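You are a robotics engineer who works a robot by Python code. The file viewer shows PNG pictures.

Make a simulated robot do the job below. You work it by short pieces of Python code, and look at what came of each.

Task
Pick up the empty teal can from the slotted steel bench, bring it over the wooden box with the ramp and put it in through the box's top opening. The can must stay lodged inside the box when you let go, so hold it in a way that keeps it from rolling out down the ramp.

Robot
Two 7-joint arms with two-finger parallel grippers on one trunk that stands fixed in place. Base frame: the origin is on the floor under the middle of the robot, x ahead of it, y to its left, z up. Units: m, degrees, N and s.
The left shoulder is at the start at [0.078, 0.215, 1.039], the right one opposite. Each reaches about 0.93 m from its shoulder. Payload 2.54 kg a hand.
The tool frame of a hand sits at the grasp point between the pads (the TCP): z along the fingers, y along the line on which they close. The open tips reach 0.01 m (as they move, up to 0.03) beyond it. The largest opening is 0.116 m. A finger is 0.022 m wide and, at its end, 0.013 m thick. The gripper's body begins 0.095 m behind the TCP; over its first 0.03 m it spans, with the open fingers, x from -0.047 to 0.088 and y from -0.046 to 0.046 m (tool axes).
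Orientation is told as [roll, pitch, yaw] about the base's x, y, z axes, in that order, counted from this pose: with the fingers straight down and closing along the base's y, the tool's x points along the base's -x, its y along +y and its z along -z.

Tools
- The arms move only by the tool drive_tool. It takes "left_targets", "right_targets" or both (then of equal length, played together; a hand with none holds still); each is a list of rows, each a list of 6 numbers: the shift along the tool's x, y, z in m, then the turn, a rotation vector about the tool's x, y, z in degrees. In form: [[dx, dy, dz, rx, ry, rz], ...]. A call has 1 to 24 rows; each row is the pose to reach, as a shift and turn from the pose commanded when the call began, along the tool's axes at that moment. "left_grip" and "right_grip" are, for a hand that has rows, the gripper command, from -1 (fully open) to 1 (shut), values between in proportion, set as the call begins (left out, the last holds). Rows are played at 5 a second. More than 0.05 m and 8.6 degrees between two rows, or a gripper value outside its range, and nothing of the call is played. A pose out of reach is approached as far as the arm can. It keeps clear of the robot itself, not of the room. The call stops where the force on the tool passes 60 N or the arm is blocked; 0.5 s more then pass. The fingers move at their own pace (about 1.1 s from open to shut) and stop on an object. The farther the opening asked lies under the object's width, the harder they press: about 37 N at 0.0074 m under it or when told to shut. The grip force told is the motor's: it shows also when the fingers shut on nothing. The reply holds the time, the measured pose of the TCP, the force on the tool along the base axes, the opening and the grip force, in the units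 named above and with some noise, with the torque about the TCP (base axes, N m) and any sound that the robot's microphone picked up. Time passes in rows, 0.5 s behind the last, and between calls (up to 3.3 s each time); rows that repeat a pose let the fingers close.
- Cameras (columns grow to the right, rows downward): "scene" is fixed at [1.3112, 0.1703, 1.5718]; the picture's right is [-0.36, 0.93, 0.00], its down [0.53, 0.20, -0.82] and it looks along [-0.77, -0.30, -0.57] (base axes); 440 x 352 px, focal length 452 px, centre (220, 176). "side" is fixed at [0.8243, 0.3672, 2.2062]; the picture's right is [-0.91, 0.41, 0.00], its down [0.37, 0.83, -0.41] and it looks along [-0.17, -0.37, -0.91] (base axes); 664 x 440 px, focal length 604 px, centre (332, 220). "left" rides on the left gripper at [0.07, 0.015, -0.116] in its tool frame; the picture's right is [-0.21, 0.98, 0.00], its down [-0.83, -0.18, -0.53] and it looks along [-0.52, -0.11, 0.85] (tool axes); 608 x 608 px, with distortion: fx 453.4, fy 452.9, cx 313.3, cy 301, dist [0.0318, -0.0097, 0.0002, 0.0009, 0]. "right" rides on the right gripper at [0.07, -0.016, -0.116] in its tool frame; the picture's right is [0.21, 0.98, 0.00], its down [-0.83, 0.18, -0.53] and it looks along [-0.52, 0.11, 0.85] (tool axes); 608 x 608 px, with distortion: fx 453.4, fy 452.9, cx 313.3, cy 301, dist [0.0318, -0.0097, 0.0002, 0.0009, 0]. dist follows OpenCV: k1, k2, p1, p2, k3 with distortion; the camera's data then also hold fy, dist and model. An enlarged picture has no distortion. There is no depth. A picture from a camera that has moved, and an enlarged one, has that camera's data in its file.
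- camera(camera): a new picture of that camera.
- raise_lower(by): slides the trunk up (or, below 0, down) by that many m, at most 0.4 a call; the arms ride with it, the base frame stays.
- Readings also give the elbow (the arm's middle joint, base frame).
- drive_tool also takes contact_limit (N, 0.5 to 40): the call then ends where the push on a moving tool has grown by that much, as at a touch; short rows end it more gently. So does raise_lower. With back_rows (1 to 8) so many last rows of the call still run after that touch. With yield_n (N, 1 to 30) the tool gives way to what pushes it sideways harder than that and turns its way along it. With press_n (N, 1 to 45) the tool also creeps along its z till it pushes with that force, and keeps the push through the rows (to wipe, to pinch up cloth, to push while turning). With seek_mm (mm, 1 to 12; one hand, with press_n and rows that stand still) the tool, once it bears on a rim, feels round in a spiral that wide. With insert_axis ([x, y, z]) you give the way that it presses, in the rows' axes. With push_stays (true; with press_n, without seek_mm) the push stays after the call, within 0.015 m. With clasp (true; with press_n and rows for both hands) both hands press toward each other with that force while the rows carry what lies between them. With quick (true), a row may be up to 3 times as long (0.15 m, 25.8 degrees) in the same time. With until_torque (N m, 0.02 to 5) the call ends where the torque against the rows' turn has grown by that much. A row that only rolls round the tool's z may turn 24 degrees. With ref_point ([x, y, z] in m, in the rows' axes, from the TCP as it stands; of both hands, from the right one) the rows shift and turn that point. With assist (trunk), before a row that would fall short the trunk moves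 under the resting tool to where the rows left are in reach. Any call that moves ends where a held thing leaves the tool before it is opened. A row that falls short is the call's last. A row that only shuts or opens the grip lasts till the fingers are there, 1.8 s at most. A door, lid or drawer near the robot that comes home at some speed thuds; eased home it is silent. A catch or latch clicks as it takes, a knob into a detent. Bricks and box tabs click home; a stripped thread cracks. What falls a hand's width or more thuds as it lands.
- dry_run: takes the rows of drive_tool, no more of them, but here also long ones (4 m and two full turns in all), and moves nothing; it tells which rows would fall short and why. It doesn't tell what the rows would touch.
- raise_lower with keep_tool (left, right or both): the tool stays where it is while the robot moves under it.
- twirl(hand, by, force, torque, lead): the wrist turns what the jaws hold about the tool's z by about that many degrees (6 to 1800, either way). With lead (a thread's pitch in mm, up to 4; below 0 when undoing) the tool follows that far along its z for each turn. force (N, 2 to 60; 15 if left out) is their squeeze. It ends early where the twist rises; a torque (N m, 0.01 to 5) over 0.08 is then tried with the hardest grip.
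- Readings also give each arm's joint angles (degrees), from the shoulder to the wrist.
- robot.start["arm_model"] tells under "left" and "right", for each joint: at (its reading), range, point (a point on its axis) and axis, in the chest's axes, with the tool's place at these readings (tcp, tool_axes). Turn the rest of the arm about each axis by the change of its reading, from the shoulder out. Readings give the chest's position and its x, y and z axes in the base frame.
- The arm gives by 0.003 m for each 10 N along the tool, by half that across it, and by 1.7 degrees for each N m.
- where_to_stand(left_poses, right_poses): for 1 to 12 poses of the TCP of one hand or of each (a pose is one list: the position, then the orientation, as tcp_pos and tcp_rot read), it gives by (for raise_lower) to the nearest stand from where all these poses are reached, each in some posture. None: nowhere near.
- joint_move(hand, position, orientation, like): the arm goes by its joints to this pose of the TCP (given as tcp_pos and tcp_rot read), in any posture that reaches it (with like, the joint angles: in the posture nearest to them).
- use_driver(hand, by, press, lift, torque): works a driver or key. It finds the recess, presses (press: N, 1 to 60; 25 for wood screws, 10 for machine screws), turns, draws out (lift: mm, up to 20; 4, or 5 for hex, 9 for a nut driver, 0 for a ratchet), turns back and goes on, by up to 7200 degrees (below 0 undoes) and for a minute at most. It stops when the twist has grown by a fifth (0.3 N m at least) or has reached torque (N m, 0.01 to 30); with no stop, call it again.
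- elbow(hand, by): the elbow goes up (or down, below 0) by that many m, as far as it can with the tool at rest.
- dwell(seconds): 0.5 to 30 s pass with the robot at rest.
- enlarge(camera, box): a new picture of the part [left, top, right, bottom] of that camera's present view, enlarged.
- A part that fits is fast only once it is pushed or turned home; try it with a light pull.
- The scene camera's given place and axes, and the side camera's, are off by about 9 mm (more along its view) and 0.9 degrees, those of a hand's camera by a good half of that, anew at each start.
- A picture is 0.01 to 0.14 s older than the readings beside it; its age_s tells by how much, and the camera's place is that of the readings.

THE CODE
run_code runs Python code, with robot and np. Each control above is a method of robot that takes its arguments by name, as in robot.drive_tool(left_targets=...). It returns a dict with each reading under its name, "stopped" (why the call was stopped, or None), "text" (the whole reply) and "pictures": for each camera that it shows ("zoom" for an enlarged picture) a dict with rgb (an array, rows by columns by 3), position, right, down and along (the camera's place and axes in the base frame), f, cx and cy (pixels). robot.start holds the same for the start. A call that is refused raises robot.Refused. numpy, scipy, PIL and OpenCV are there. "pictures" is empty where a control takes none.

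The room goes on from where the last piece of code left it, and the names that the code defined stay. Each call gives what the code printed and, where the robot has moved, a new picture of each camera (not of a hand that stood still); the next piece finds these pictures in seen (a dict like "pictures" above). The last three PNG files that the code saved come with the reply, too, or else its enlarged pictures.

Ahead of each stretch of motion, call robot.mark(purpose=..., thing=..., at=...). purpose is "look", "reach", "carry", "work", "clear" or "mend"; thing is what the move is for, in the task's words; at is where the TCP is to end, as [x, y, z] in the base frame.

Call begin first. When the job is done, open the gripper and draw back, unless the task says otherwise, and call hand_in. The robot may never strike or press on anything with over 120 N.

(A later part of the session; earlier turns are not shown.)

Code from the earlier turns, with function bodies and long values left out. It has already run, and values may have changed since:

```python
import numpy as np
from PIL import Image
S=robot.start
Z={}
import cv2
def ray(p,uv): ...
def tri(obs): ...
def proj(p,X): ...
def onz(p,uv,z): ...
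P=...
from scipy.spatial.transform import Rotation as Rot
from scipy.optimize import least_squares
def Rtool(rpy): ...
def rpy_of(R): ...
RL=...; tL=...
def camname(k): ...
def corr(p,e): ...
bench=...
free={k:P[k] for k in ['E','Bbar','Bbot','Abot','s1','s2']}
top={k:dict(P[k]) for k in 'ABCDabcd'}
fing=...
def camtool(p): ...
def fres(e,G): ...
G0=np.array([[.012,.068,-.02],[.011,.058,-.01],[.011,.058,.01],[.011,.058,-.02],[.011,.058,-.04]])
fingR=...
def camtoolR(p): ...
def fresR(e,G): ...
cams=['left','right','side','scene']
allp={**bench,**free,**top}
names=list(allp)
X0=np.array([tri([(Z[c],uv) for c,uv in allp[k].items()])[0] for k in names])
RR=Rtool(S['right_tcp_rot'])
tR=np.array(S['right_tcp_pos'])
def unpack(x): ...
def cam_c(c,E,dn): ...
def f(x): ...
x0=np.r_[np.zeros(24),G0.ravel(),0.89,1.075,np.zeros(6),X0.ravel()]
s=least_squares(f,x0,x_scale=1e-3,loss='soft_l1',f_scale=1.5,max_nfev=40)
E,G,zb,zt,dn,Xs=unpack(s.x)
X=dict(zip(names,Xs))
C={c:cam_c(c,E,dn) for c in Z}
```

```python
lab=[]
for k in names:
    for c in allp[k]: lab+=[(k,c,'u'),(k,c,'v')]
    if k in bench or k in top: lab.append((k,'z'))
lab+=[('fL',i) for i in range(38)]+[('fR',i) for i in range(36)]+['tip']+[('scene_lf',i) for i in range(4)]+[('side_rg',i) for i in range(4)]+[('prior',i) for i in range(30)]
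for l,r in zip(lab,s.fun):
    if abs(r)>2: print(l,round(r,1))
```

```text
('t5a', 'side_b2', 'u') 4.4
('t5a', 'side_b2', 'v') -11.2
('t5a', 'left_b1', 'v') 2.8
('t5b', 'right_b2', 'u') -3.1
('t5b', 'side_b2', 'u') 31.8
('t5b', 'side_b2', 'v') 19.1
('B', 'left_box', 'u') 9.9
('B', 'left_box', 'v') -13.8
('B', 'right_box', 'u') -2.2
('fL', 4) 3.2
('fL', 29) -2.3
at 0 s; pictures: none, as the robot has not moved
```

```python
bench['t5a'].pop('side_b2');bench['t5b'].pop('side_b2');top['B'].pop('left_box')
bench['t5a']['side_b2']=(97,402);bench['t5d']['side_b2']=(82,418)
s=least_squares(f,s.x,x_scale=1e-3,loss='soft_l1',f_scale=1.5,max_nfev=30)
E,G,zb,zt,dn,Xs=unpack(s.x)
for c in cams: print(c,E[c][:3].round(4),np.degrees(E[c][3:]).round(2))
print(G.round(4),zb,zt,dn.round(4),np.sqrt((s.fun**2).mean()),np.abs(s.fun).max())
X=dict(zip(names,Xs)); C={c:cam_c(c,E,dn) for c in Z}
for k in list(top)+list(free): print(k,X[k].round(4))
# can silhouette fit
sil={
'side_can':[(209,110),(186,140),(172,180),(167,215),(172,233),(207,262),(260,285),(350,316),(418,335),(455,330),(485,290),(500,245),(502,212),(478,181),(420,166),(258,107),(280,112)],
'scene_can':[(57,148),(60,190),(70,230),(85,268),(130,278),(250,248),(355,212),(376,180),(372,130),(358,85),(328,61),(280,69),(102,119),(150,106)],
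'right_can':[(75,370),(90,425),(130,466),(160,475),(220,470),(320,424),(440,361),(490,337),(518,265),(500,195),(455,146),(400,130),(360,150),(115,288),(85,325)]}
def canpts(b,az,L,r,rb,rt,tb=0.009,tt=0.016,el=0.):
    ax=np.array([np.cos(az)*np.cos(el),np.sin(az)*np.cos(el),np.sin(el)]);u=np.array([-np.sin(az),np.cos(az),0]);w=np.cross(ax,u)
    t=np.linspace(0,2*np.pi,90)[:,None];ring=np.cos(t)*u+np.sin(t)*w
    return np.concatenate([b+ax*h+ring*q for h,q in [(0,rb),(tb,r),(L-tt,r),(L,rt)]])
from scipy.spatial import ConvexHull
def g(x):
    pts=canpts(x[:3],*x[3:]);r=[]
    for c,uvs in sil.items():
        eq=ConvexHull(proj(C[c],pts)).equations
        r+=list((np.array(uvs)@eq[:,:2].T+eq[:,2]).max(1)/2)
    return np.array(r)
sc=least_squares(g,[0.7147,-0.234,0.9216,np.radians(-42),0.122,0.033,0.025,0.027,0.009,0.016],x_scale=1e-3,loss='soft_l1')
print(sc.x.round(4),np.degrees(sc.x[3]),sc.fun.round(1))
ims=[]
for c in sil:
    im=Z[c]['rgb'].copy()
    for u in proj(C[c],canpts(sc.x[:3],*sc.x[3:])): cv2.circle(im,tuple(int(round(v)) for v in u),1,(255,0,0),-1)
    Image.fromarray(im).save(c+'_fit.png')
```

```text
left [ 0.0032 -0.0055 -0.0029] [0.33 0.45 0.21]
right [-0.0011  0.0012  0.0017] [-0.03 -0.05 -0.16]
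side [-0.0041  0.0025 -0.0039] [ 0.59 -0.35  0.13]
scene [-0.0005 -0.0028  0.0129] [-0.35 -0.25 -0.29]
[[ 0.0116  0.0704 -0.017 ]
 [ 0.0107  0.059  -0.0134]
 [ 0.0107  0.0577  0.0083]
 [ 0.0103  0.0588 -0.0204]
 [ 0.0106  0.0594 -0.0374]] 0.8890169214537434 1.0736513915584036 [[ 0.0002  0.     -0.0014]
 [ 0.0001 -0.0001  0.0007]] 0.5743816818082955 3.255244817847673
A [ 0.8373 -0.0368  1.0736]
B [0.759  0.0408 1.0736]
C [0.8799 0.1623 1.0738]
D [0.9592 0.0842 1.0738]
a [ 0.837  -0.0149  1.0735]
b [0.7794 0.0419 1.0736]
c [0.8795 0.1415 1.0736]
d [0.9368 0.0848 1.0737]
E [0.6354 0.1898 0.9197]
Bbar [0.7584 0.0422 1.0433]
Bbot [0.758  0.0418 0.8903]
Abot [ 0.8359 -0.0372  0.8897]
s1 [0.7787 0.0198 0.9596]
s2 [ 0.8143 -0.0155  0.9697]
F [0.7314 0.2857 0.9204]
[ 0.7147 -0.2335  0.9212 -0.783   0.1224  0.0328  0.0244  0.0267  0.0091
  0.0181] -44.86143530689882 [ 0.2  0.2 -0.4 -0.3  0.1  0.5  2.3  2.1 -0.2  0.2 -0.4 -0.1  0.5 -0.1
 -2.4  0.3  0.6 -1.1  0.7  0.7 -1.8 -0.2  2.  -0.4 -1.3  0.8  1.1  1.
  1.1  0.2  0.2 -0.3  0.2  0.1 -0.1 -0.6  0.  -0.9 -0.2 -0.7 -0.4  0.4
 -0.8 -2.2  0.2  0.7]
at 0 s; pictures: side_can_fit.png, scene_can_fit.png, right_can_fit.png
```

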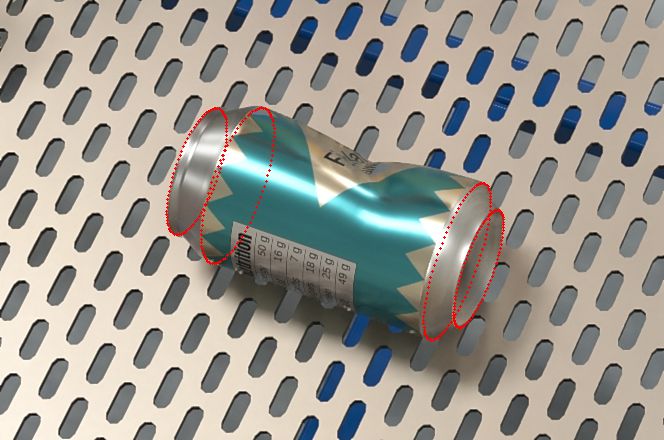

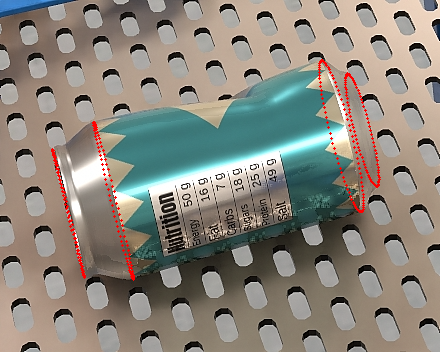

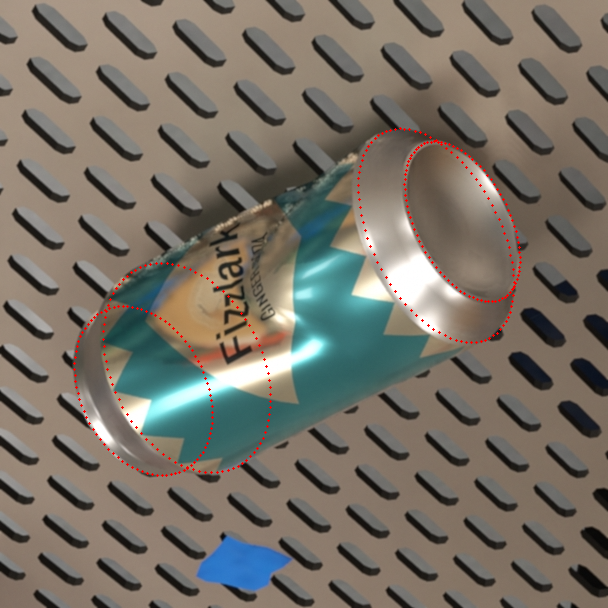

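```python
AM=S['arm_model']['left']; chest=np.array(S['chest position'])
qat=np.array(AM['at']);qlim=np.array(AM['range'])
def fk(q,chest=chest,AM=AM):
    R=np.eye(3);t=np.zeros(3);pts=[]
    for i in range(7):
        a=np.array(AM['axis'][i]);a=a/np.linalg.norm(a);p=np.array(AM['point'][i])
        pts.append(R@p+t+chest)
        Ri=Rot.from_rotvec(a*np.radians(q[i]-AM['at'][i])).as_matrix()
        t=R@(p-Ri@p)+t;R=R@Ri
    return R@np.array(AM['tcp'])+t+chest,R@np.array(AM['tool_axes']).T,np.array(pts)
def ik(p,R,q0,lim=True,w=2e-5):
    def f(q):
        pp,RR_,_=fk(q)
        return np.r_[pp-p,0.2*Rot.from_matrix(RR_@R.T).as_rotvec(),w*(q-q0)]
    b=(qlim[:,0]-.3,qlim[:,1]+.3) if lim else (-np.inf,np.inf)
    s=least_squares(f,q0,bounds=b)
    return s.x,np.linalg.norm(s.fun[:6])
az=np.radians(-44.9);U=np.array([np.cos(az),np.sin(az),0]);V=np.array([-np.sin(az),np.cos(az),0]);UP=np.array([0,0,1.])
canb=np.array([0.7147,-0.2335,0.9217]);boxc=np.mean([X[k] for k in 'abcd'],0);print(boxc)
# ramp back corner
o,d=ray(C['side_box2'],(306,106));t=(-0.068-(o-boxc)@V)/(d@V);pp=o+t*d;print('ramp back corner',(pp-boxc)@U,pp[2])
o,d=ray(C['scene_box'],(150,231));t=(-0.068-(o-boxc)@V)/(d@V);pp=o+t*d;print('ramp edge',(pp-boxc)@U,pp[2])
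o,d=ray(C['scene_box'],(106,239));t=(-0.068-(o-boxc)@V)/(d@V);pp=o+t*d;print('ramp edge',(pp-boxc)@U,pp[2])
print('end',(X['E']-boxc)@U,X['E'][2])
def Rpick(th,rho=0,flip=False):
    z=U*np.sin(np.radians(th))-UP*np.cos(np.radians(th));y=-V if flip else V
    return Rot.from_rotvec(U*np.radians(rho)).as_matrix()@np.stack([np.cross(y,z),y,z],1)
for th in (36,40):
  for rho in (-20,-10,0,10):
    R=Rpick(th,rho);p=canb+U*0.022-R[:,2]*0.012
    q,e=ik(p,R,qat,lim=False);print(th,rho,q.round(0),round(e,4),fk(q)[2][3].round(3),fk(q)[2][5].round(3))
```

```text
[0.85818239 0.06334574 1.07360113]
ramp back corner 0.0389910832600369 0.9773110755160352
ramp edge -0.04866305921485998 0.9611787452949214
ramp edge -0.004053445629497552 0.971119099922512
end -0.24705782364287354 0.9196793653839549
36 -20 [ 105.  -16. -120.   29.  -29.   54. -188.] 0.0 [0.402 0.105 1.113] [ 0.676 -0.098  1.11 ]
36 -10 [ 109.  -16. -124.   35.  -36.   49. -183.] 0.0 [0.395 0.101 1.135] [ 0.652 -0.122  1.119]
36 0 [ 113.  -18. -128.   39.  -43.   46. -178.] 0.0 [0.385 0.091 1.153] [ 0.627 -0.147  1.122]
36 10 [ 116.  -21. -132.   43.  -50.   44. -172.] 0.0 [0.372 0.075 1.167] [ 0.603 -0.171  1.119]
40 -20 [ 106.  -11. -119.   39.  -32.   45. -184.] 0.0 [0.408 0.133 1.124] [ 0.663 -0.091  1.1  ]
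40 -10 [ 110.  -13. -123.   43.  -40.   41. -179.] 0.0 [0.399 0.123 1.145] [ 0.641 -0.114  1.108]
40 0 [ 114.  -15. -127.   47.  -47.   39. -173.] 0.0 [0.387 0.108 1.163] [ 0.618 -0.137  1.111]
40 10 [ 118.  -19. -132.   50.  -54.   37. -167.] 0.0 [0.373 0.089 1.178] [ 0.595 -0.16   1.108]
at 0 s; pictures: none, as the robot has not moved
```

```python
def ik3(p,R,q0,q3):
    def f(q):
        pp,RR_,_=fk(q)
        return np.r_[pp-p,0.2*Rot.from_matrix(RR_@R.T).as_rotvec(),1e-3*(q[2]-q3),1e-6*(q-q0)]
    s=least_squares(f,q0);return s.x,np.linalg.norm(s.fun[:6])
def place_pose(th1,phi,h,camup=True,u0=0.006,sg=0.022):
    a=UP*np.cos(np.radians(phi))-U*np.sin(np.radians(phi))
    rim=np.array([boxc[0],boxc[1],0.974])+U*u0
    R=Rpick(90-th1+phi,0,camup)
    return rim+a*(0.1224-sg+h)-R[:,2]*0.012,R
th=38
for nm,(p,R) in dict(pick=(canb+U*0.022-Rpick(th)[:,2]*0.012,Rpick(th)),above=place_pose(th,7,0.115),place=place_pose(th,6,0)).items():
    print(nm,p.round(3),rpy_of(R).round(1))
    q=np.array([113,-18,-128,39,-43,46,-178.]) if nm=='pick' else np.array([125,10,-128,30,-80,60,-30.])
    for q3 in range(-140,-19,20):
        q,e=ik3(p,R,q,q3);print(q.round(0),round(e,4),fk(q)[2][3].round(3))
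```

```text
pick [ 0.725 -0.244  0.931] [  0.  -38.  -44.9]
[ 118.  -21. -140.   43.  -25.   39. -183.] 0.0 [0.372 0.081 1.174]
[ 111.  -15. -120.   43.  -55.   45. -172.] 0.0 [0.394 0.109 1.147]
[ 103.  -12. -100.   43.  -80.   53. -168.] 0.0 [0.409 0.124 1.108]
[  94.  -12.  -80.   43. -101.   62. -168.] 0.0 [0.416 0.124 1.064]
[  86.  -15.  -60.   43. -122.   70. -172.] 0.0 [0.412 0.109 1.022]
[  79.  -21.  -40.   43. -142.   77. -178.] 0.0 [0.399 0.082 0.99 ]
[  74.  -28.  -20.   43. -162.   81. -186.] 0.0 [0.378 0.046 0.972]
above [0.837 0.085 1.194] [  0.   59.  135.1]
[ 126.   11. -140.   31.   -1.   55.  -44.] 0.0 [0.367 0.271 1.229]
[ 122.   14. -120.   31.  -24.   56.  -37.] 0.0 [0.375 0.287 1.211]
[ 117.   16. -100.   31.  -45.   59.  -32.] 0.0 [0.385 0.295 1.189]
[112.  16. -80.  31. -65.  63. -29.] 0.0 [0.395 0.295 1.167]
[107.  14. -60.  31. -85.  68. -27.] 0.0 [0.405 0.287 1.145]
[ 102.   11.  -40.   31. -103.   74.  -28.] 0.0 [0.413 0.271 1.127]
[ 100.    6.  -20.   31. -123.   79.  -30.] 0.0 [0.419 0.248 1.115]
place [0.848 0.074 1.08 ] [  0.   58.  135.1]
[ 122.   15. -140.   46.   -1.   40.  -49.] 0.0 [0.376 0.294 1.207]
[ 116.   20. -120.   46.  -27.   42.  -38.] 0.0 [0.384 0.319 1.176]
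[ 109.   22. -100.   46.  -51.   47.  -29.] 0.0 [0.393 0.331 1.141]
[101.  22. -80.  46. -71.  53. -25.] 0.0 [0.403 0.331 1.104]
[ 94.  20. -60.  46. -89.  60. -23.] 0.0 [0.412 0.319 1.069]
[  88.   15.  -40.   46. -106.   68.  -24.] 0.0 [0.42  0.294 1.039]
[  83.    8.  -20.   46. -124.   76.  -28.] 0.0 [0.426 0.258 1.017]
at 0 s; pictures: none, as the robot has not moved
```

```python
from scipy.spatial.transform import Slerp
cur=dict(p=np.array([0.5188,0.1345,1.2653]),R=Rtool([0,0,0]))
def rows_of(poses,base=None):
    b=base or cur
    return [list(map(float,np.r_[b['R'].T@(p-b['p']),Rot.from_matrix(b['R'].T@R).as_rotvec(degrees=True)])) for p,R in poses]
def steps(poses,base=None):
    b=base or cur;pr=(b['p'],b['R']);o=[]
    for p,R in poses:
        o.append((np.linalg.norm(p-pr[0]),np.degrees(Rot.from_matrix(pr[1].T@R).magnitude())));pr=(p,R)
    return np.array(o)
def go(poses,**kw):
    r=robot.drive_tool(left_targets=rows_of(poses),**kw)
    if r['stopped'] is None: cur['p'],cur['R']=poses[-1][0].copy(),poses[-1][1].copy()
    else: cur['p'],cur['R']=np.array(r['left_tcp_pos']),Rtool(r['left_tcp_rot'])
    print(r['text']);print('cmd',cur['p'].round(4),rpy_of(cur['R']).round(1));return r
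def ease(n,a=0.25):
    t=np.arange(1,n+1)/n;v=1/(1-a)
    return np.where(t<a,v*t*t/(2*a),np.where(t>1-a,1-v*(1-t)**2/(2*a),v*(t-a/2)))
def bez(ctrl,ss):
    from scipy.special import comb
    ctrl=np.array(ctrl);n=len(ctrl)-1;t=np.linspace(0,1,600)[:,None]
    B=sum(comb(n,i)*t**i*(1-t)**(n-i)*ctrl[i] for i in range(n+1))
    L=np.r_[0,np.cumsum(np.linalg.norm(np.diff(B,axis=0),axis=1))];L/=L[-1]
    return np.stack([np.interp(ss,L,B[:,k]) for k in range(3)],1)
def slerp(Ra,Rb,s): return Ra@Rot.from_rotvec(Rot.from_matrix(Ra.T@Rb).as_rotvec()*s).as_matrix()
TH=38;SG=0.022;ZG=0.012
Rg=Rpick(TH,7);pg=canb+U*SG-Rg[:,2]*ZG
ppre=pg-Rg[:,2]*0.085
ss=ease(15)
pts=bez([cur['p'],ppre-Rg[:,2]*0.10,ppre],ss)
path1=[(p,slerp(cur['R'],Rg,s)) for p,s in zip(pts,ss)]
print(steps(path1).max(0))
print(robot.dry_run(left_targets=rows_of(path1+[(pg-Rg[:,2]*0.04,Rg),(pg,Rg)]))['text'])
q=qat.copy()
for p,R in path1+[(pg,Rg)]:
    q,e=ik(p,R,q);print(p.round(3),q.round(0),round(e,4),fk(q)[2][3].round(2),fk(q)[2][5].round(2))
print('tube base',onz(C['side_bench'],(228,102),0.91),'tool',onz(C['side_bench'],(360,143),0.91))
```

```text
[0.04194343 5.3614734 ]
every row is in reach
[0.52  0.13  1.263] [ 153.   11. -132.   50.  -30.  114. -152.] 0.0 [0.25 0.27 1.34] [0.52 0.13 1.5 ]
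[0.525 0.116 1.254] [ 153.   10. -132.   52.  -30.  111. -152.] 0.0 [0.25 0.26 1.34] [0.52 0.12 1.49]
[0.534 0.094 1.24 ] [ 153.   10. -131.   55.  -30.  106. -152.] 0.0 [0.25 0.26 1.34] [0.52 0.1  1.47]
[0.545 0.062 1.22 ] [ 152.    9. -129.   59.  -31.  100. -152.] 0.0 [0.25 0.26 1.34] [0.52 0.07 1.45]
[0.558 0.029 1.199] [ 151.    8. -128.   62.  -32.   93. -153.] 0.0 [0.26 0.25 1.34] [0.52 0.04 1.43]
[ 0.571 -0.005  1.177] [ 149.    6. -127.   64.  -33.   86. -154.] 0.0 [0.27 0.24 1.33] [0.52 0.02 1.4 ]
[ 0.585 -0.038  1.155] [ 148.    4. -126.   66.  -35.   79. -155.] 0.0 [0.28 0.22 1.33] [ 0.52 -0.01  1.38]
[ 0.598 -0.07   1.132] [ 146.    2. -125.   67.  -37.   73. -156.] 0.0 [0.29 0.21 1.32] [ 0.52 -0.03  1.35]
[ 0.613 -0.102  1.108] [ 143.   -1. -125.   68.  -39.   66. -157.] 0.0 [0.3  0.2  1.31] [ 0.52 -0.06  1.32]
[ 0.627 -0.133  1.084] [ 140.   -3. -125.   67.  -42.   60. -159.] 0.0 [0.31 0.18 1.3 ] [ 0.53 -0.08  1.29]
[ 0.643 -0.162  1.059] [ 137.   -6. -125.   66.  -45.   54. -160.] 0.0 [0.32 0.16 1.28] [ 0.54 -0.1   1.26]
[ 0.658 -0.187  1.034] [ 134.   -8. -126.   65.  -47.   48. -162.] 0.0 [0.33 0.15 1.27] [ 0.55 -0.11  1.23]
[ 0.671 -0.203  1.014] [ 131.  -10. -127.   64.  -49.   44. -164.] 0.0 [0.34 0.14 1.25] [ 0.56 -0.12  1.2 ]
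[ 0.679 -0.211  1.002] [ 129.  -11. -127.   63.  -50.   42. -165.] 0.0 [0.35 0.14 1.24] [ 0.56 -0.13  1.19]
[ 0.681 -0.213  0.998] [ 129.  -11. -127.   62.  -51.   41. -165.] 0.0 [0.35 0.13 1.24] [ 0.56 -0.13  1.18]
[ 0.724 -0.245  0.931] [ 116.  -19. -129.   46.  -52.   42. -171.] 0.0 [0.38 0.09 1.17] [ 0.61 -0.16  1.11]
tube base [ 0.7387528  -0.49700999  0.91      ] tool [ 0.62143389 -0.38403622  0.91      ]
at 0 s; pictures: scene, side
```

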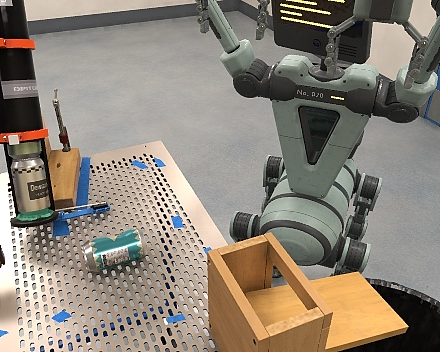

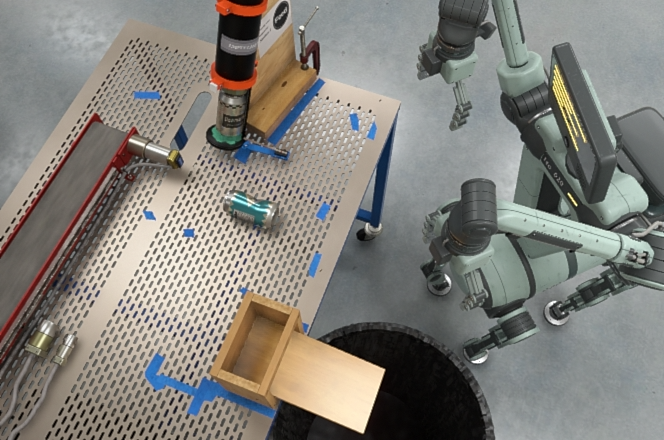

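```python
def carry_path(p0,Ra,p1,Rb,n=24):
    # roll about the tool's z by about -180 degrees while the tool's z swings over
    Rm=Rb@Rot.from_rotvec([0,0,np.pi]).as_matrix()
    ss=ease(n,0.2); sr=ease(n,0.12)
    pts=bez([p0,p0+np.array([-0.01,0.02,0.16]),np.array([0.74,-0.10,1.25]),p1+np.array([-0.02,-0.02,0.035]),p1],ss)
    return [(p,slerp(Ra,Rm,s)@Rot.from_rotvec([0,0,-np.pi*s]).as_matrix()) for p,s in zip(pts,sr)]
pa,Ra_=place_pose(TH,7,0.125,u0=0.012)
plift=pg+np.array([-0.003,0.003,0.05])
path3=carry_path(plift,Rg,pa,Ra_)
print(steps(path3,dict(p=plift,R=Rg)).max(0))
can_t=(canpts(canb,az,0.1224,0.033,0.0244,0.027)-pg)@Rg
def boxdist(Pw):
    d=Pw-boxc;u=np.abs(d@U)-0.0555;v=np.abs(d@V)-0.086;w=d[:,2]
    return np.linalg.norm(np.maximum(np.stack([u,v,w],1),0),axis=1).min()
q=np.array([116,-19,-129,46,-52,42,-171.])
for p,R in [(plift,Rg)]+path3:
    q,e=ik(p,R,q);W=can_t@R.T+p
    print(p.round(3),q.round(0),round(e,4),'canlow',W[:,2].min().round(3),'box',boxdist(W).round(3),fk(q)[2][5].round(2))
allp_=[path1[4],path1[9],path1[14],(pg,Rg),(plift,Rg)]+path3[1::2]+[place_pose(TH,6,0)]
print(robot.dry_run(left_targets=rows_of(allp_))['text'])
```

```text
[0.02503287 8.83103978]
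[ 0.721 -0.242  0.981] [ 118.  -17. -124.   44.  -52.   47. -172.] 0.0 canlow 0.939 box 0.201 [ 0.6  -0.16  1.16]
[ 0.721 -0.241  0.984] [ 119.  -17. -124.   44.  -52.   47. -171.] 0.0 canlow 0.941 box 0.201 [ 0.6  -0.15  1.17]
[ 0.721 -0.24   0.991] [ 119.  -17. -124.   45.  -51.   47. -167.] 0.0 canlow 0.949 box 0.2 [ 0.6  -0.15  1.17]
[ 0.72  -0.238  1.004] [ 121.  -16. -125.   46.  -50.   46. -159.] 0.0 canlow 0.962 box 0.2 [ 0.6  -0.15  1.18]
[ 0.72  -0.234  1.022] [ 123.  -15. -125.   46.  -48.   46. -152.] 0.0 canlow 0.979 box 0.198 [ 0.6  -0.14  1.2 ]
[ 0.72  -0.227  1.044] [ 125.  -14. -125.   47.  -46.   46. -144.] 0.0 canlow 1.002 box 0.194 [ 0.6  -0.13  1.22]
[ 0.72  -0.218  1.068] [ 127.  -13. -125.   47.  -44.   47. -137.] 0.0 canlow 1.026 box 0.177 [ 0.6  -0.12  1.24]
[ 0.722 -0.206  1.09 ] [ 128.  -11. -125.   48.  -41.   47. -131.] 0.0 canlow 1.046 box 0.157 [ 0.6  -0.1   1.26]
[ 0.725 -0.193  1.111] [ 130.   -9. -125.   48.  -39.   48. -124.] 0.0 canlow 1.063 box 0.136 [ 0.6  -0.09  1.28]
[ 0.728 -0.178  1.131] [ 131.   -8. -126.   47.  -37.   48. -118.] 0.0 canlow 1.078 box 0.117 [ 0.6  -0.07  1.29]
[ 0.733 -0.161  1.149] [ 132.   -6. -126.   47.  -35.   49. -112.] 0.0 canlow 1.091 box 0.1 [ 0.6  -0.05  1.31]
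[ 0.738 -0.143  1.165] [ 133.   -4. -126.   47.  -33.   49. -106.] 0.0 canlow 1.102 box 0.083 [ 0.61 -0.03  1.32]
[ 0.745 -0.124  1.18 ] [ 133.   -2. -127.   46.  -31.   50. -100.] 0.0 canlow 1.11 box 0.068 [ 0.61 -0.01  1.34]
[ 0.752 -0.103  1.192] [ 134.   -0. -128.   45.  -29.   51.  -94.] 0.0 canlow 1.116 box 0.057 [0.62 0.02 1.34]
[ 0.76  -0.082  1.203] [ 134.    1. -128.   44.  -27.   52.  -89.] 0.0 canlow 1.119 box 0.05 [0.63 0.04 1.35]
[ 0.769 -0.06   1.211] [ 133.    3. -129.   42.  -25.   52.  -83.] 0.0 canlow 1.121 box 0.047 [0.63 0.06 1.36]
[ 0.778 -0.038  1.218] [ 133.    4. -129.   40.  -23.   53.  -78.] 0.0 canlow 1.121 box 0.047 [0.64 0.09 1.36]
[ 0.788 -0.015  1.222] [ 132.    6. -130.   38.  -21.   54.  -73.] 0.0 canlow 1.12 box 0.047 [0.65 0.11 1.36]
[0.798 0.007 1.224] [ 130.    7. -130.   35.  -19.   56.  -67.] 0.0 canlow 1.118 box 0.045 [0.66 0.14 1.36]
[0.809 0.03  1.224] [ 129.    8. -130.   32.  -17.   57.  -62.] 0.0 canlow 1.115 box 0.042 [0.67 0.16 1.36]
[0.82  0.05  1.221] [ 127.    8. -130.   29.  -15.   58.  -57.] 0.0 canlow 1.111 box 0.037 [0.68 0.19 1.35]
[0.829 0.065 1.216] [ 125.    9. -130.   26.  -14.   59.  -51.] 0.0 canlow 1.106 box 0.032 [0.69 0.2  1.34]
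[0.835 0.075 1.211] [ 124.    9. -130.   25.  -12.   59.  -45.] 0.0 canlow 1.101 box 0.028 [0.69 0.22 1.33]
[0.839 0.08  1.206] [ 123.   10. -131.   25.  -11.   59.  -42.] 0.0 canlow 1.097 box 0.023 [0.7  0.22 1.33]
[0.84  0.082 1.204] [ 123.   10. -131.   25.  -11.   58.  -41.] 0.0 canlow 1.095 box 0.021 [0.7  0.22 1.32]
every row is in reach
at 0 s; pictures: scene, side
```

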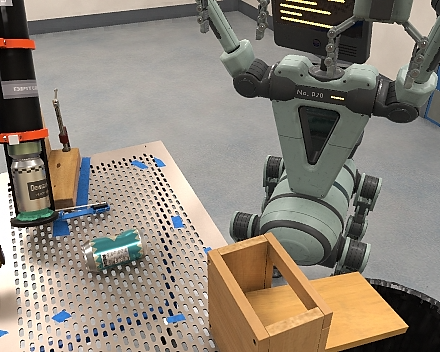

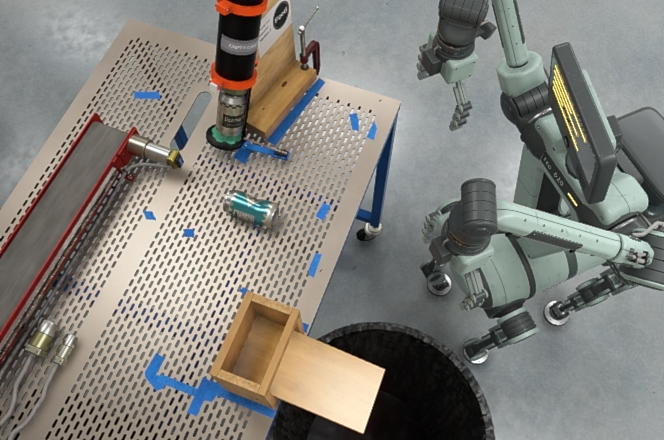

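```python
robot.mark(purpose='reach',thing='empty teal can',at=pg.round(4).tolist())
r=go(path1)
def cc(name,p): return corr(p,E[name])
def overlay(name,pts,fn,p=None,col=(255,0,0)):
    p=p or robot.camera(camera=name)['pictures'][name]
    im=p['rgb'].copy()
    for u in proj(cc(name,p),pts):
        if np.all(np.abs(u)<5000): cv2.circle(im,tuple(int(round(v)) for v in u),1,col,-1)
    Image.fromarray(im).save(fn);return p
Z['left_pre']=overlay('left',canpts(canb,az,0.1224,0.033,0.0244,0.027)[::2],'pre.png')
```

```text
time: 3.4
left_tcp_pos: [0.6814, -0.2129, 0.9976]
left_tcp_rot: [8.9, -37.6, -50.3]
left_contact_force: [0.4, 0.7, -0.5]
left_ft_torque: [0.02, -0.02, 0.03]
left_width: 0.116
left_gripper_force: 0.1
left_joint angles: [123.5, -7.7, -118.3, 62.6, -63.9, 46.1, -160.6]
left_elbow: [0.369, 0.1527, 1.2219]
right_tcp_pos: [0.3696, -0.1741, 1.2653]
right_tcp_rot: [0.0, 0.0, 0.0]
right_contact_force: [0.7, -0.3, -0.3]
right_ft_torque: [0.01, 0.01, 0.0]
right_width: 0.1161
right_gripper_force: 0.2
right_joint angles: [168.8, 30.7, -123.4, 82.0, -29.0, 115.1, -135.0]
right_elbow: [0.1491, -0.3794, 1.3397]
left joints allow a turn about the tool's z of: [10.0, -350.0]
trunk travel left (down, up): [-0.275, 0.014]
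chest position: [0.0487, 0.0012, 1.0377]
chest axes: [[1.0, 0.0, -0.0001], [0.0, 1.0, 0.0], [0.0001, 0.0, 1.0]]
cmd [ 0.6814 -0.2135  0.9976] [  8.9 -37.7 -50.3]
at 3 s; pictures: scene, left, side, pre.png
```

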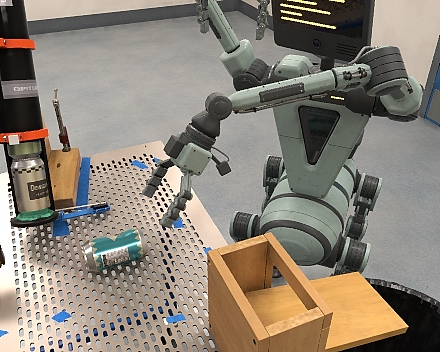

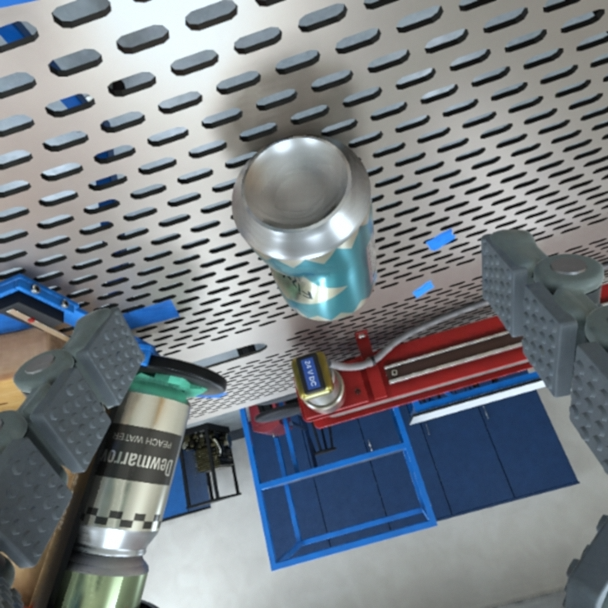

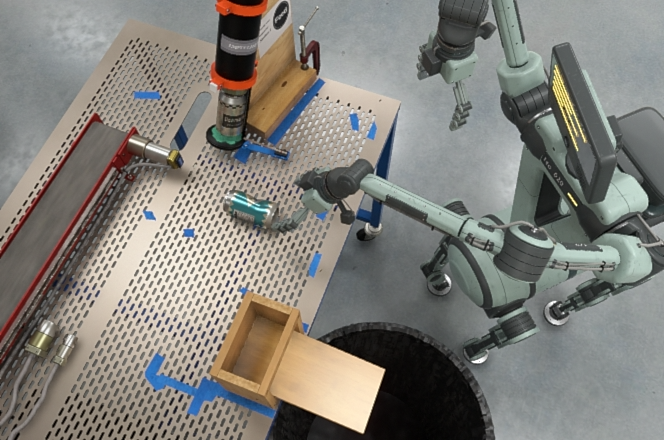

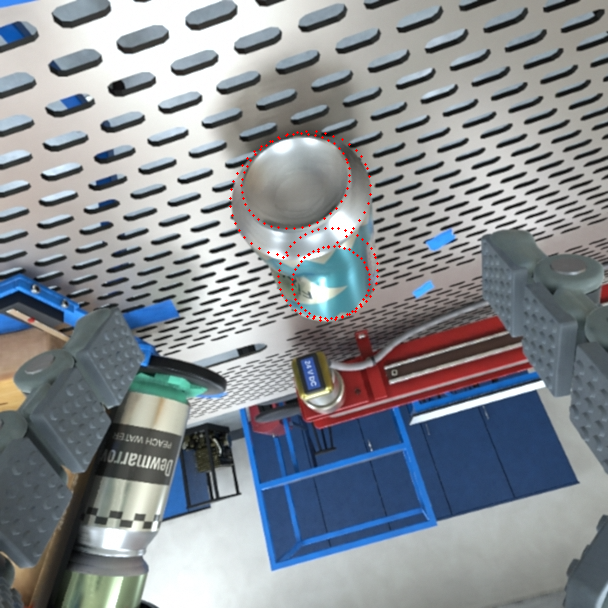

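```python
def gcmd(w): return float(1-w/0.058)
path2=[(ppre+(pg-ppre)*s,Rg) for s in ease(5,0.35)]
r=go(path2)
if r['stopped'] is None and np.linalg.norm(np.array(r['left_tcp_pos'])-pg)<0.003:
    r=go([(pg,Rg)],left_grip=gcmd(0.0628))
```

```text
time: 4.8
left_tcp_pos: [0.7235, -0.2442, 0.9317]
left_tcp_rot: [8.9, -37.6, -50.3]
left_contact_force: [0.2, 0.4, 0.2]
left_ft_torque: [-0.03, 0.02, 0.0]
left_width: 0.116
left_gripper_force: 0.0
left_joint angles: [109.0, -14.8, -113.6, 45.6, -72.6, 48.1, -165.8]
left_elbow: [0.3986, 0.1075, 1.1372]
right_tcp_pos: [0.3695, -0.1742, 1.2654]
right_tcp_rot: [0.0, 0.0, 0.0]
right_contact_force: [1.1, -0.1, -0.7]
right_ft_torque: [-0.01, -0.04, 0.02]
right_width: 0.1161
right_gripper_force: 0.0
right_joint angles: [168.8, 30.7, -123.4, 82.0, -29.0, 115.1, -135.0]
right_elbow: [0.1491, -0.3794, 1.3397]
left joints allow a turn about the tool's z of: [0.0, -350.0]
trunk travel left (down, up): [-0.275, 0.014]
chest position: [0.0486, 0.0012, 1.0378]
chest axes: [[1.0, 0.0, -0.0001], [0.0, 1.0, 0.0001], [0.0001, -0.0001, 1.0]]
cmd [ 0.7242 -0.2446  0.9311] [  8.9 -37.7 -50.3]
time: 6.2
left_tcp_pos: [0.7234, -0.244, 0.9318]
left_tcp_rot: [9.0, -37.8, -50.3]
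left_contact_force: [0.1, 0.3, -0.2]
left_mean force: [0.19, -0.07, 0.23]
left_ft_torque: [-0.03, -0.01, 0.0]
left_width: 0.0648
left_gripper_force: 5.4
left_joint angles: [109.1, -14.8, -113.7, 45.8, -72.6, 48.0, -165.6]
left_elbow: [0.3986, 0.1075, 1.1372]
right_tcp_pos: [0.3695, -0.174, 1.2654]
right_tcp_rot: [0.0, 0.0, 0.0]
right_contact_force: [-0.5, 0.9, -0.9]
right_mean force: [-0.09, 0.0, -0.12]
right_ft_torque: [0.02, 0.01, 0.02]
right_width: 0.1161
right_gripper_force: 0.0
right_joint angles: [168.8, 30.7, -123.4, 82.0, -29.0, 115.1, -135.0]
right_elbow: [0.1491, -0.3794, 1.3397]
left joints allow a turn about the tool's z of: [0.0, -350.0]
trunk travel left (down, up): [-0.275, 0.014]
chest position: [0.0486, 0.0012, 1.0378]
chest axes: [[1.0, 0.0, 0.0], [0.0, 1.0, 0.0], [0.0, 0.0, 1.0]]
cmd [ 0.7242 -0.2446  0.9311] [  8.9 -37.7 -50.3]
at 6 s; pictures: scene, left, side
```

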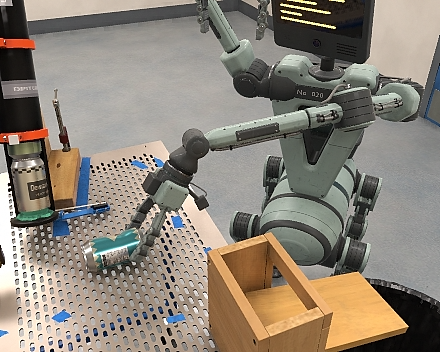

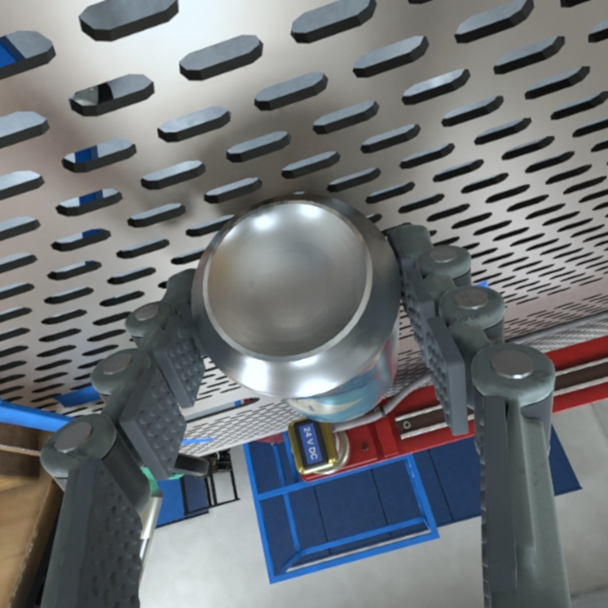

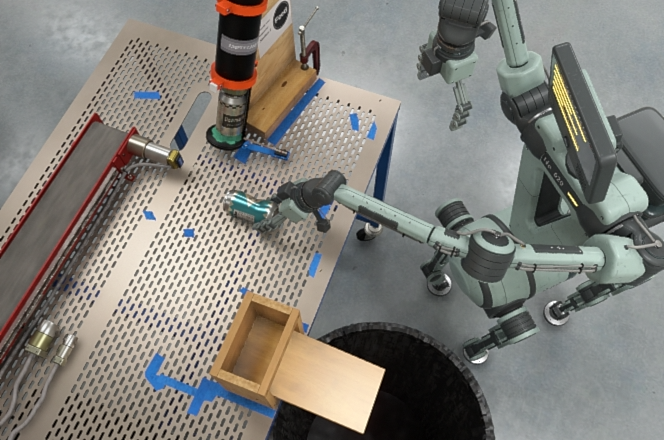

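```python
rc=robot.camera(camera='left');print(rc['text'])
Z['left_g']=rc['pictures']['left']
ct=corr(camtool(Z['left_g']),E['left'])
for uv in [(148,312),(116,361),(74,434),(443,254),(470,297),(513,364)]:
    o,d=ray(ct,uv);print((o+d*(0.0116-o[0])/d[0]).round(4))
Z['scene_g2']=robot.enlarge(camera='scene',box=[70,190,190,286])['pictures']['zoom']
Z['side_g2']=robot.enlarge(camera='side',box=[210,165,330,245])['pictures']['zoom']
Z['right_g2']=robot.enlarge(camera='right',box=[110,290,290,470])['pictures']['zoom']
```

```text
taken
[ 0.0116 -0.0444  0.0002]
[ 0.0116 -0.0459 -0.0225]
[ 0.0116 -0.0461 -0.0469]
[0.0116 0.0446 0.0006]
[ 0.0116  0.0452 -0.023 ]
[ 0.0116  0.0458 -0.0479]
at 6 s; pictures: 040_zoom.png, 041_zoom.png, 042_zoom.png
```

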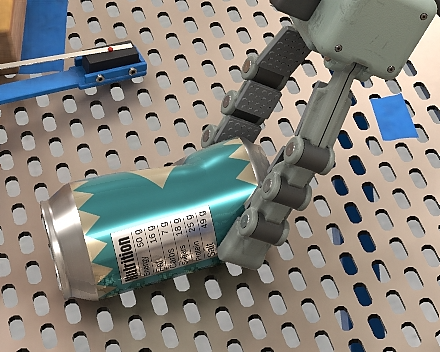

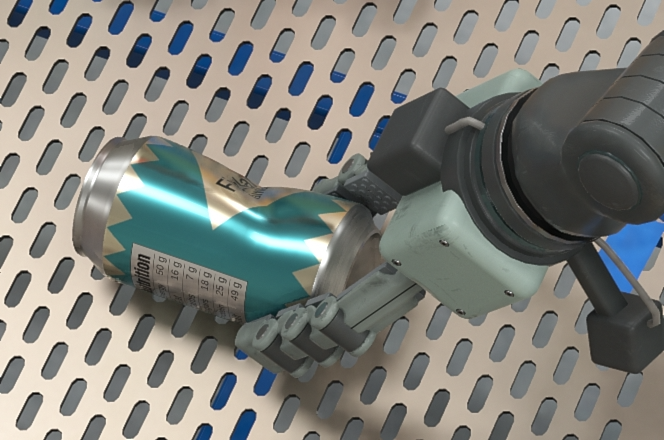

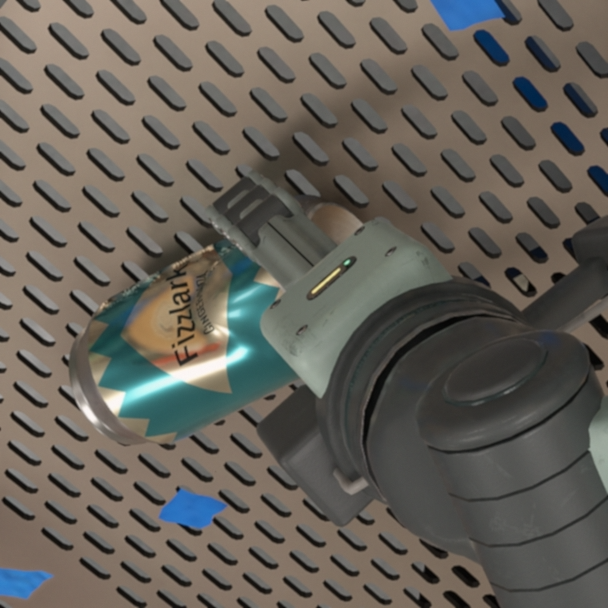

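```python
pp_,Rp_=place_pose(TH,6,0)
robot.mark(purpose='carry',thing='empty teal can',at=pp_.round(4).tolist())
plift=pg+np.array([-0.004,0.005,0.06])
r=go([(pg+(plift-pg)*s,Rg) for s in ease(4,0.35)])
```

```text
time: 7.5
left_tcp_pos: [0.7211, -0.2402, 0.9934]
left_tcp_rot: [9.0, -37.6, -50.3]
left_contact_force: [-0.2, -0.2, -1.0]
left_ft_torque: [0.01, -0.02, -0.01]
left_width: 0.0648
left_gripper_force: 5.1
left_joint angles: [113.3, -14.2, -109.5, 43.4, -70.3, 53.9, -169.0]
left_elbow: [0.3856, 0.1108, 1.1645]
right_tcp_pos: [0.3695, -0.174, 1.2654]
right_tcp_rot: [0.0, 0.0, 0.0]
right_contact_force: [0.0, 0.6, 0.1]
right_ft_torque: [-0.01, 0.01, 0.01]
right_width: 0.1161
right_gripper_force: 0.0
right_joint angles: [168.8, 30.7, -123.3, 82.0, -29.0, 115.1, -135.0]
right_elbow: [0.1491, -0.3794, 1.3397]
left joints allow a turn about the tool's z of: [0.0, -300.0]
trunk travel left (down, up): [-0.275, 0.014]
chest position: [0.0486, 0.0012, 1.0378]
chest axes: [[1.0, 0.0, 0.0], [0.0, 1.0, 0.0], [0.0, 0.0, 1.0]]
cmd [ 0.7202 -0.2396  0.9911] [  8.9 -37.7 -50.3]
at 7 s; pictures: scene, left, side
```

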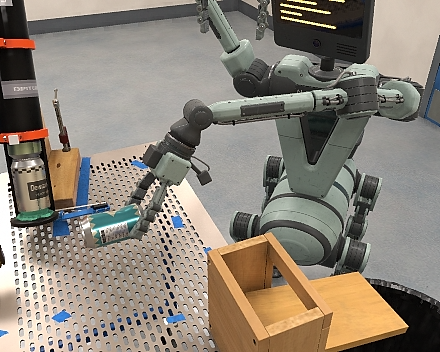

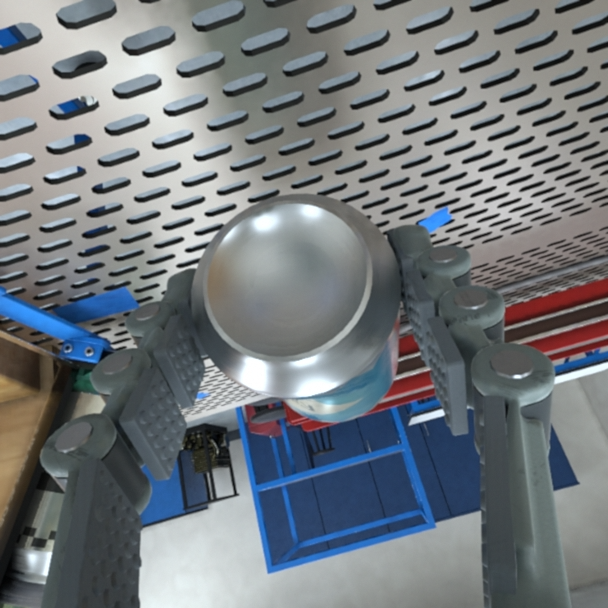

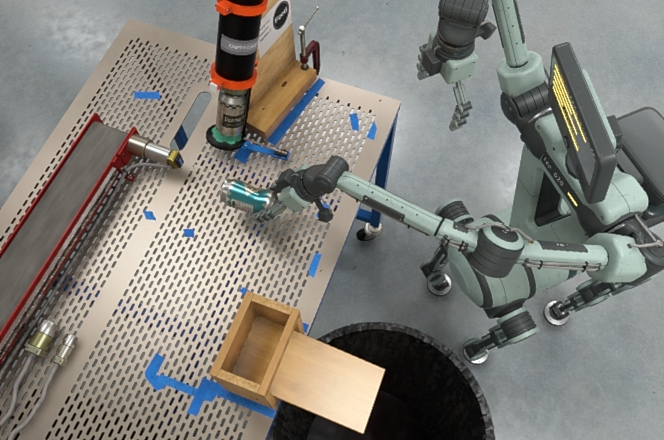

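```python
def carry_path(p0,Ra,p1,Rb,n=24):
    Rm=Rb@Rot.from_rotvec([0,0,np.pi]).as_matrix()
    ss=ease(n,0.2); sr=ease(n,0.09)
    pts=bez([p0,p0+np.array([-0.005,0.04,0.14]),np.array([0.745,-0.09,1.245]),p1+np.array([-0.02,-0.03,0.03]),p1],ss)
    return [(p,slerp(Ra,Rm,s)@Rot.from_rotvec([0,0,-np.pi*s]).as_matrix()) for p,s in zip(pts,sr)]
pa,Ra_=place_pose(TH,6,0.125,u0=0.014)
path3=carry_path(cur['p'],cur['R'],pa,Ra_)
print(steps(path3).max(0),min(boxdist(can_t@R.T+p) for p,R in path3))
dr=robot.dry_run(left_targets=rows_of(path3))['text'];print(dr)
if 'every row' in dr: r=go(path3)
```

```text
[0.02379075 8.53296486] 0.021891845650381603
left hand would fall short: row 23 (row 23: the arm is stretched; short by 0.009 m and 347.0 degrees; another posture of the arm reaches the last pose; with assist the robot looks for a place from which the rows are in reach)
at 7 s; pictures: scene, side
```

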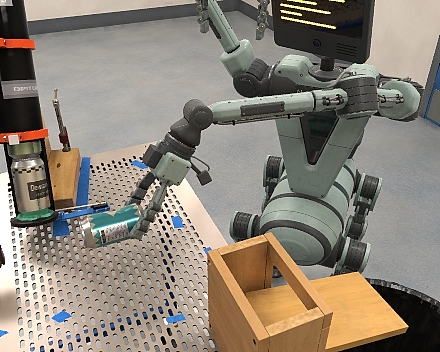

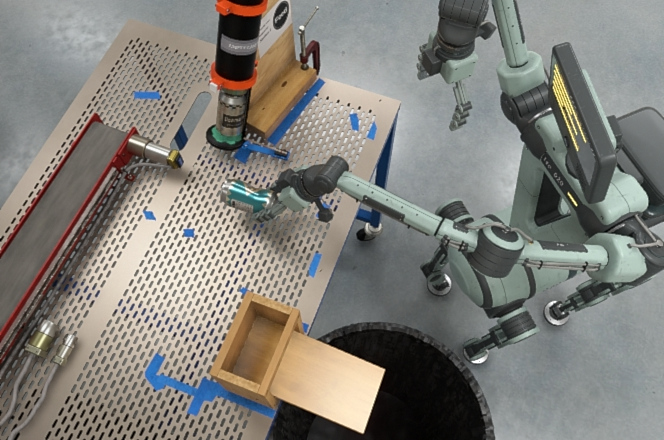

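```python
print(np.array(rows_of(path3))[-4:].round(3))
def rows_of(poses,base=None):
    b=base or cur;out=[];prev=np.zeros(3)
    for p,R in poses:
        v=Rot.from_matrix(b['R'].T@R).as_rotvec(degrees=True);n=np.linalg.norm(v)
        if n>1e-6:
            v2=v*(n-360)/n
            if np.linalg.norm(v2-prev)<np.linalg.norm(v-prev): v=v2
        prev=v;out.append(list(map(float,np.r_[b['R'].T@(p-b['p']),v])))
    return out
pa,Ra_=place_pose(TH,7,0.123,u0=0.015)
path3=carry_path(cur['p'],cur['R'],pa,Ra_)
rw=np.array(rows_of(path3));print(rw[-4:].round(3),np.linalg.norm(np.diff(rw[:,3:],axis=0),axis=1).max())
print(steps(path3).max(0),min(boxdist(can_t@R.T+p) for p,R in path3))
dr=robot.dry_run(left_targets=rows_of(path3))['text'];print(dr)
```

```text
[[-1.10000e-02  3.18000e-01 -2.28000e-01  2.75010e+01  2.57500e+00
  -1.66864e+02]
 [-5.00000e-03  3.28000e-01 -2.25000e-01  2.98730e+01  4.97000e+00
  -1.74860e+02]
 [-1.00000e-03  3.34000e-01 -2.22000e-01 -3.04380e+01 -6.64100e+00
   1.73964e+02]
 [ 0.00000e+00  3.36000e-01 -2.21000e-01 -3.03280e+01 -7.14800e+00
   1.72000e+02]]
[[-7.00000e-03  3.18000e-01 -2.27000e-01  2.88200e+01  2.33200e+00
  -1.66703e+02]
 [-1.00000e-03  3.28000e-01 -2.24000e-01  3.13330e+01  4.80700e+00
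  -1.74660e+02]
 [ 2.00000e-03  3.34000e-01 -2.21000e-01  3.31260e+01  6.79000e+00
  -1.80165e+02]
 [ 4.00000e-03  3.35000e-01 -2.20000e-01  3.37300e+01  7.50100e+00
  -1.81990e+02]] 8.703025868619333
[0.02380293 8.53991338] 0.01919158205865701
every row is in reach
at 7 s; pictures: scene, side
```

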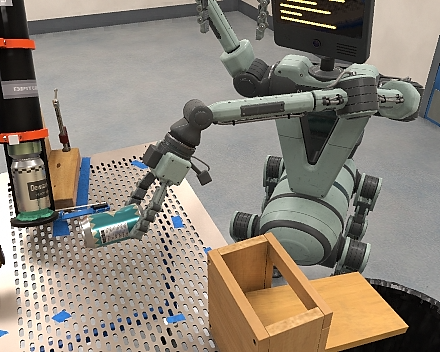

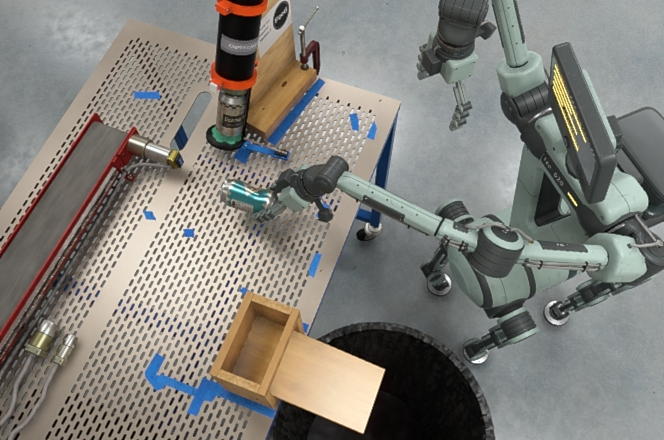

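```python
vend=rw[-1,3:]
path3=[(p,cur['R']@Rot.from_rotvec(vend*s,degrees=True).as_matrix()) for (p,_),s in zip(path3,ease(24,0.09))]
clr=min(boxdist(can_t@R.T+p) for p,R in path3)
print(steps(path3).max(0),clr)
q=np.array(r['left_joint angles']);worst=0
for p,R in path3:
    q,e=ik(p,R,q);worst=max(worst,e)
print(q.round(0),worst)
dr=robot.dry_run(left_targets=rows_of(path3))['text'];print(dr)
if 'every row' in dr and clr>0.015: r=go(path3)
```

```text
[0.02380293 8.48174255] 0.01919158205865701
[ 117.   12. -103.   24.  -40.   61.  -35.] 9.061468978441409e-06
every row is in reach
time: 9.3
left_tcp_pos: [0.7269, -0.1784, 1.1127]
left_tcp_rot: [-36.7, -19.3, 13.6]
left_contact_force: [-0.2, -0.4, 0.6]
left_ft_torque: [-0.01, -0.02, 0.0]
left_width: 0.0629
left_gripper_force: 0.0
left_joint angles: [117.8, -6.5, -100.4, 36.5, -56.3, 64.0, -129.7]
left_elbow: [0.3878, 0.1566, 1.196]
right_tcp_pos: [0.3693, -0.1736, 1.2656]
right_tcp_rot: [0.0, 0.0, 0.0]
right_contact_force: [-0.3, -0.6, 0.3]
right_ft_torque: [-0.01, 0.02, -0.02]
right_width: 0.1161
right_gripper_force: 0.1
right_joint angles: [168.7, 30.7, -123.3, 82.0, -29.0, 115.1, -135.0]
right_elbow: [0.1491, -0.3794, 1.3397]
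left joints allow a turn about the tool's z of: [40.0, -310.0]
trunk travel left (down, up): [-0.276, 0.014]
chest position: [0.0484, 0.0016, 1.0378]
chest axes: [[1.0, -0.0001, 0.0002], [0.0001, 1.0, -0.0006], [-0.0002, 0.0006, 1.0]]
heard: thud
stopped in row 9 (left hand): the held thing left the tool; the commanded pose is now the measured one
cmd [ 0.7269 -0.1784  1.1127] [-36.7 -19.3  13.6]
at 9 s; pictures: scene, left, side
```

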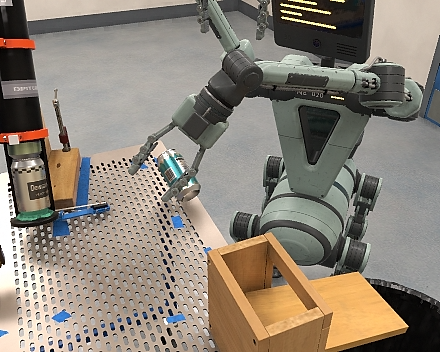

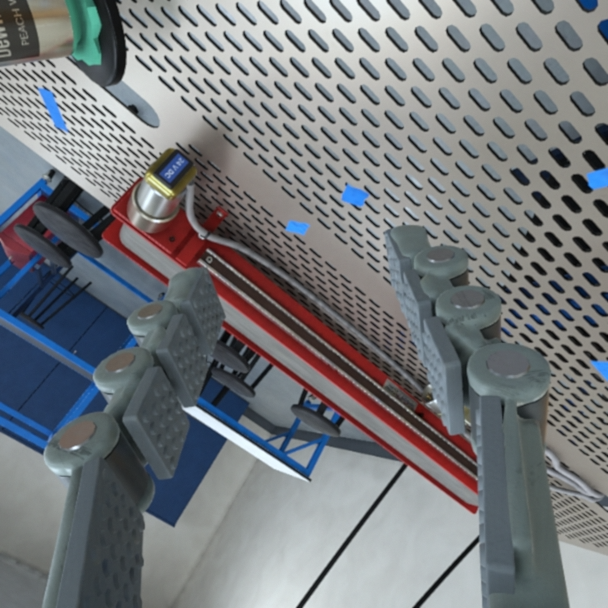

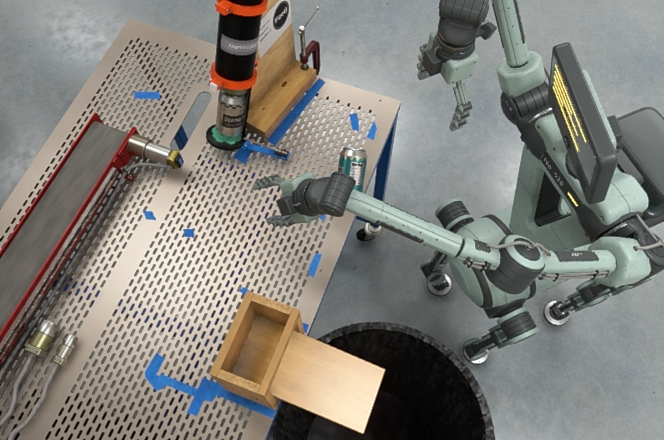

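```python
Z['side_c2']=robot.enlarge(camera='side',box=[300,130,411,204])['pictures']['zoom']
Z['scene_c2']=robot.enlarge(camera='scene',box=[135,140,225,212])['pictures']['zoom']
rr=robot.camera(camera='right');Z['right_2']=rr['pictures']['right']
Image.fromarray(Z['side_c2']['rgb']).save('a.png');Image.fromarray(Z['scene_c2']['rgb']).save('b.png');Image.fromarray(Z['right_2']['rgb']).save('c.png')
```

```text
at 10 s; pictures: a.png, b.png, c.png
```

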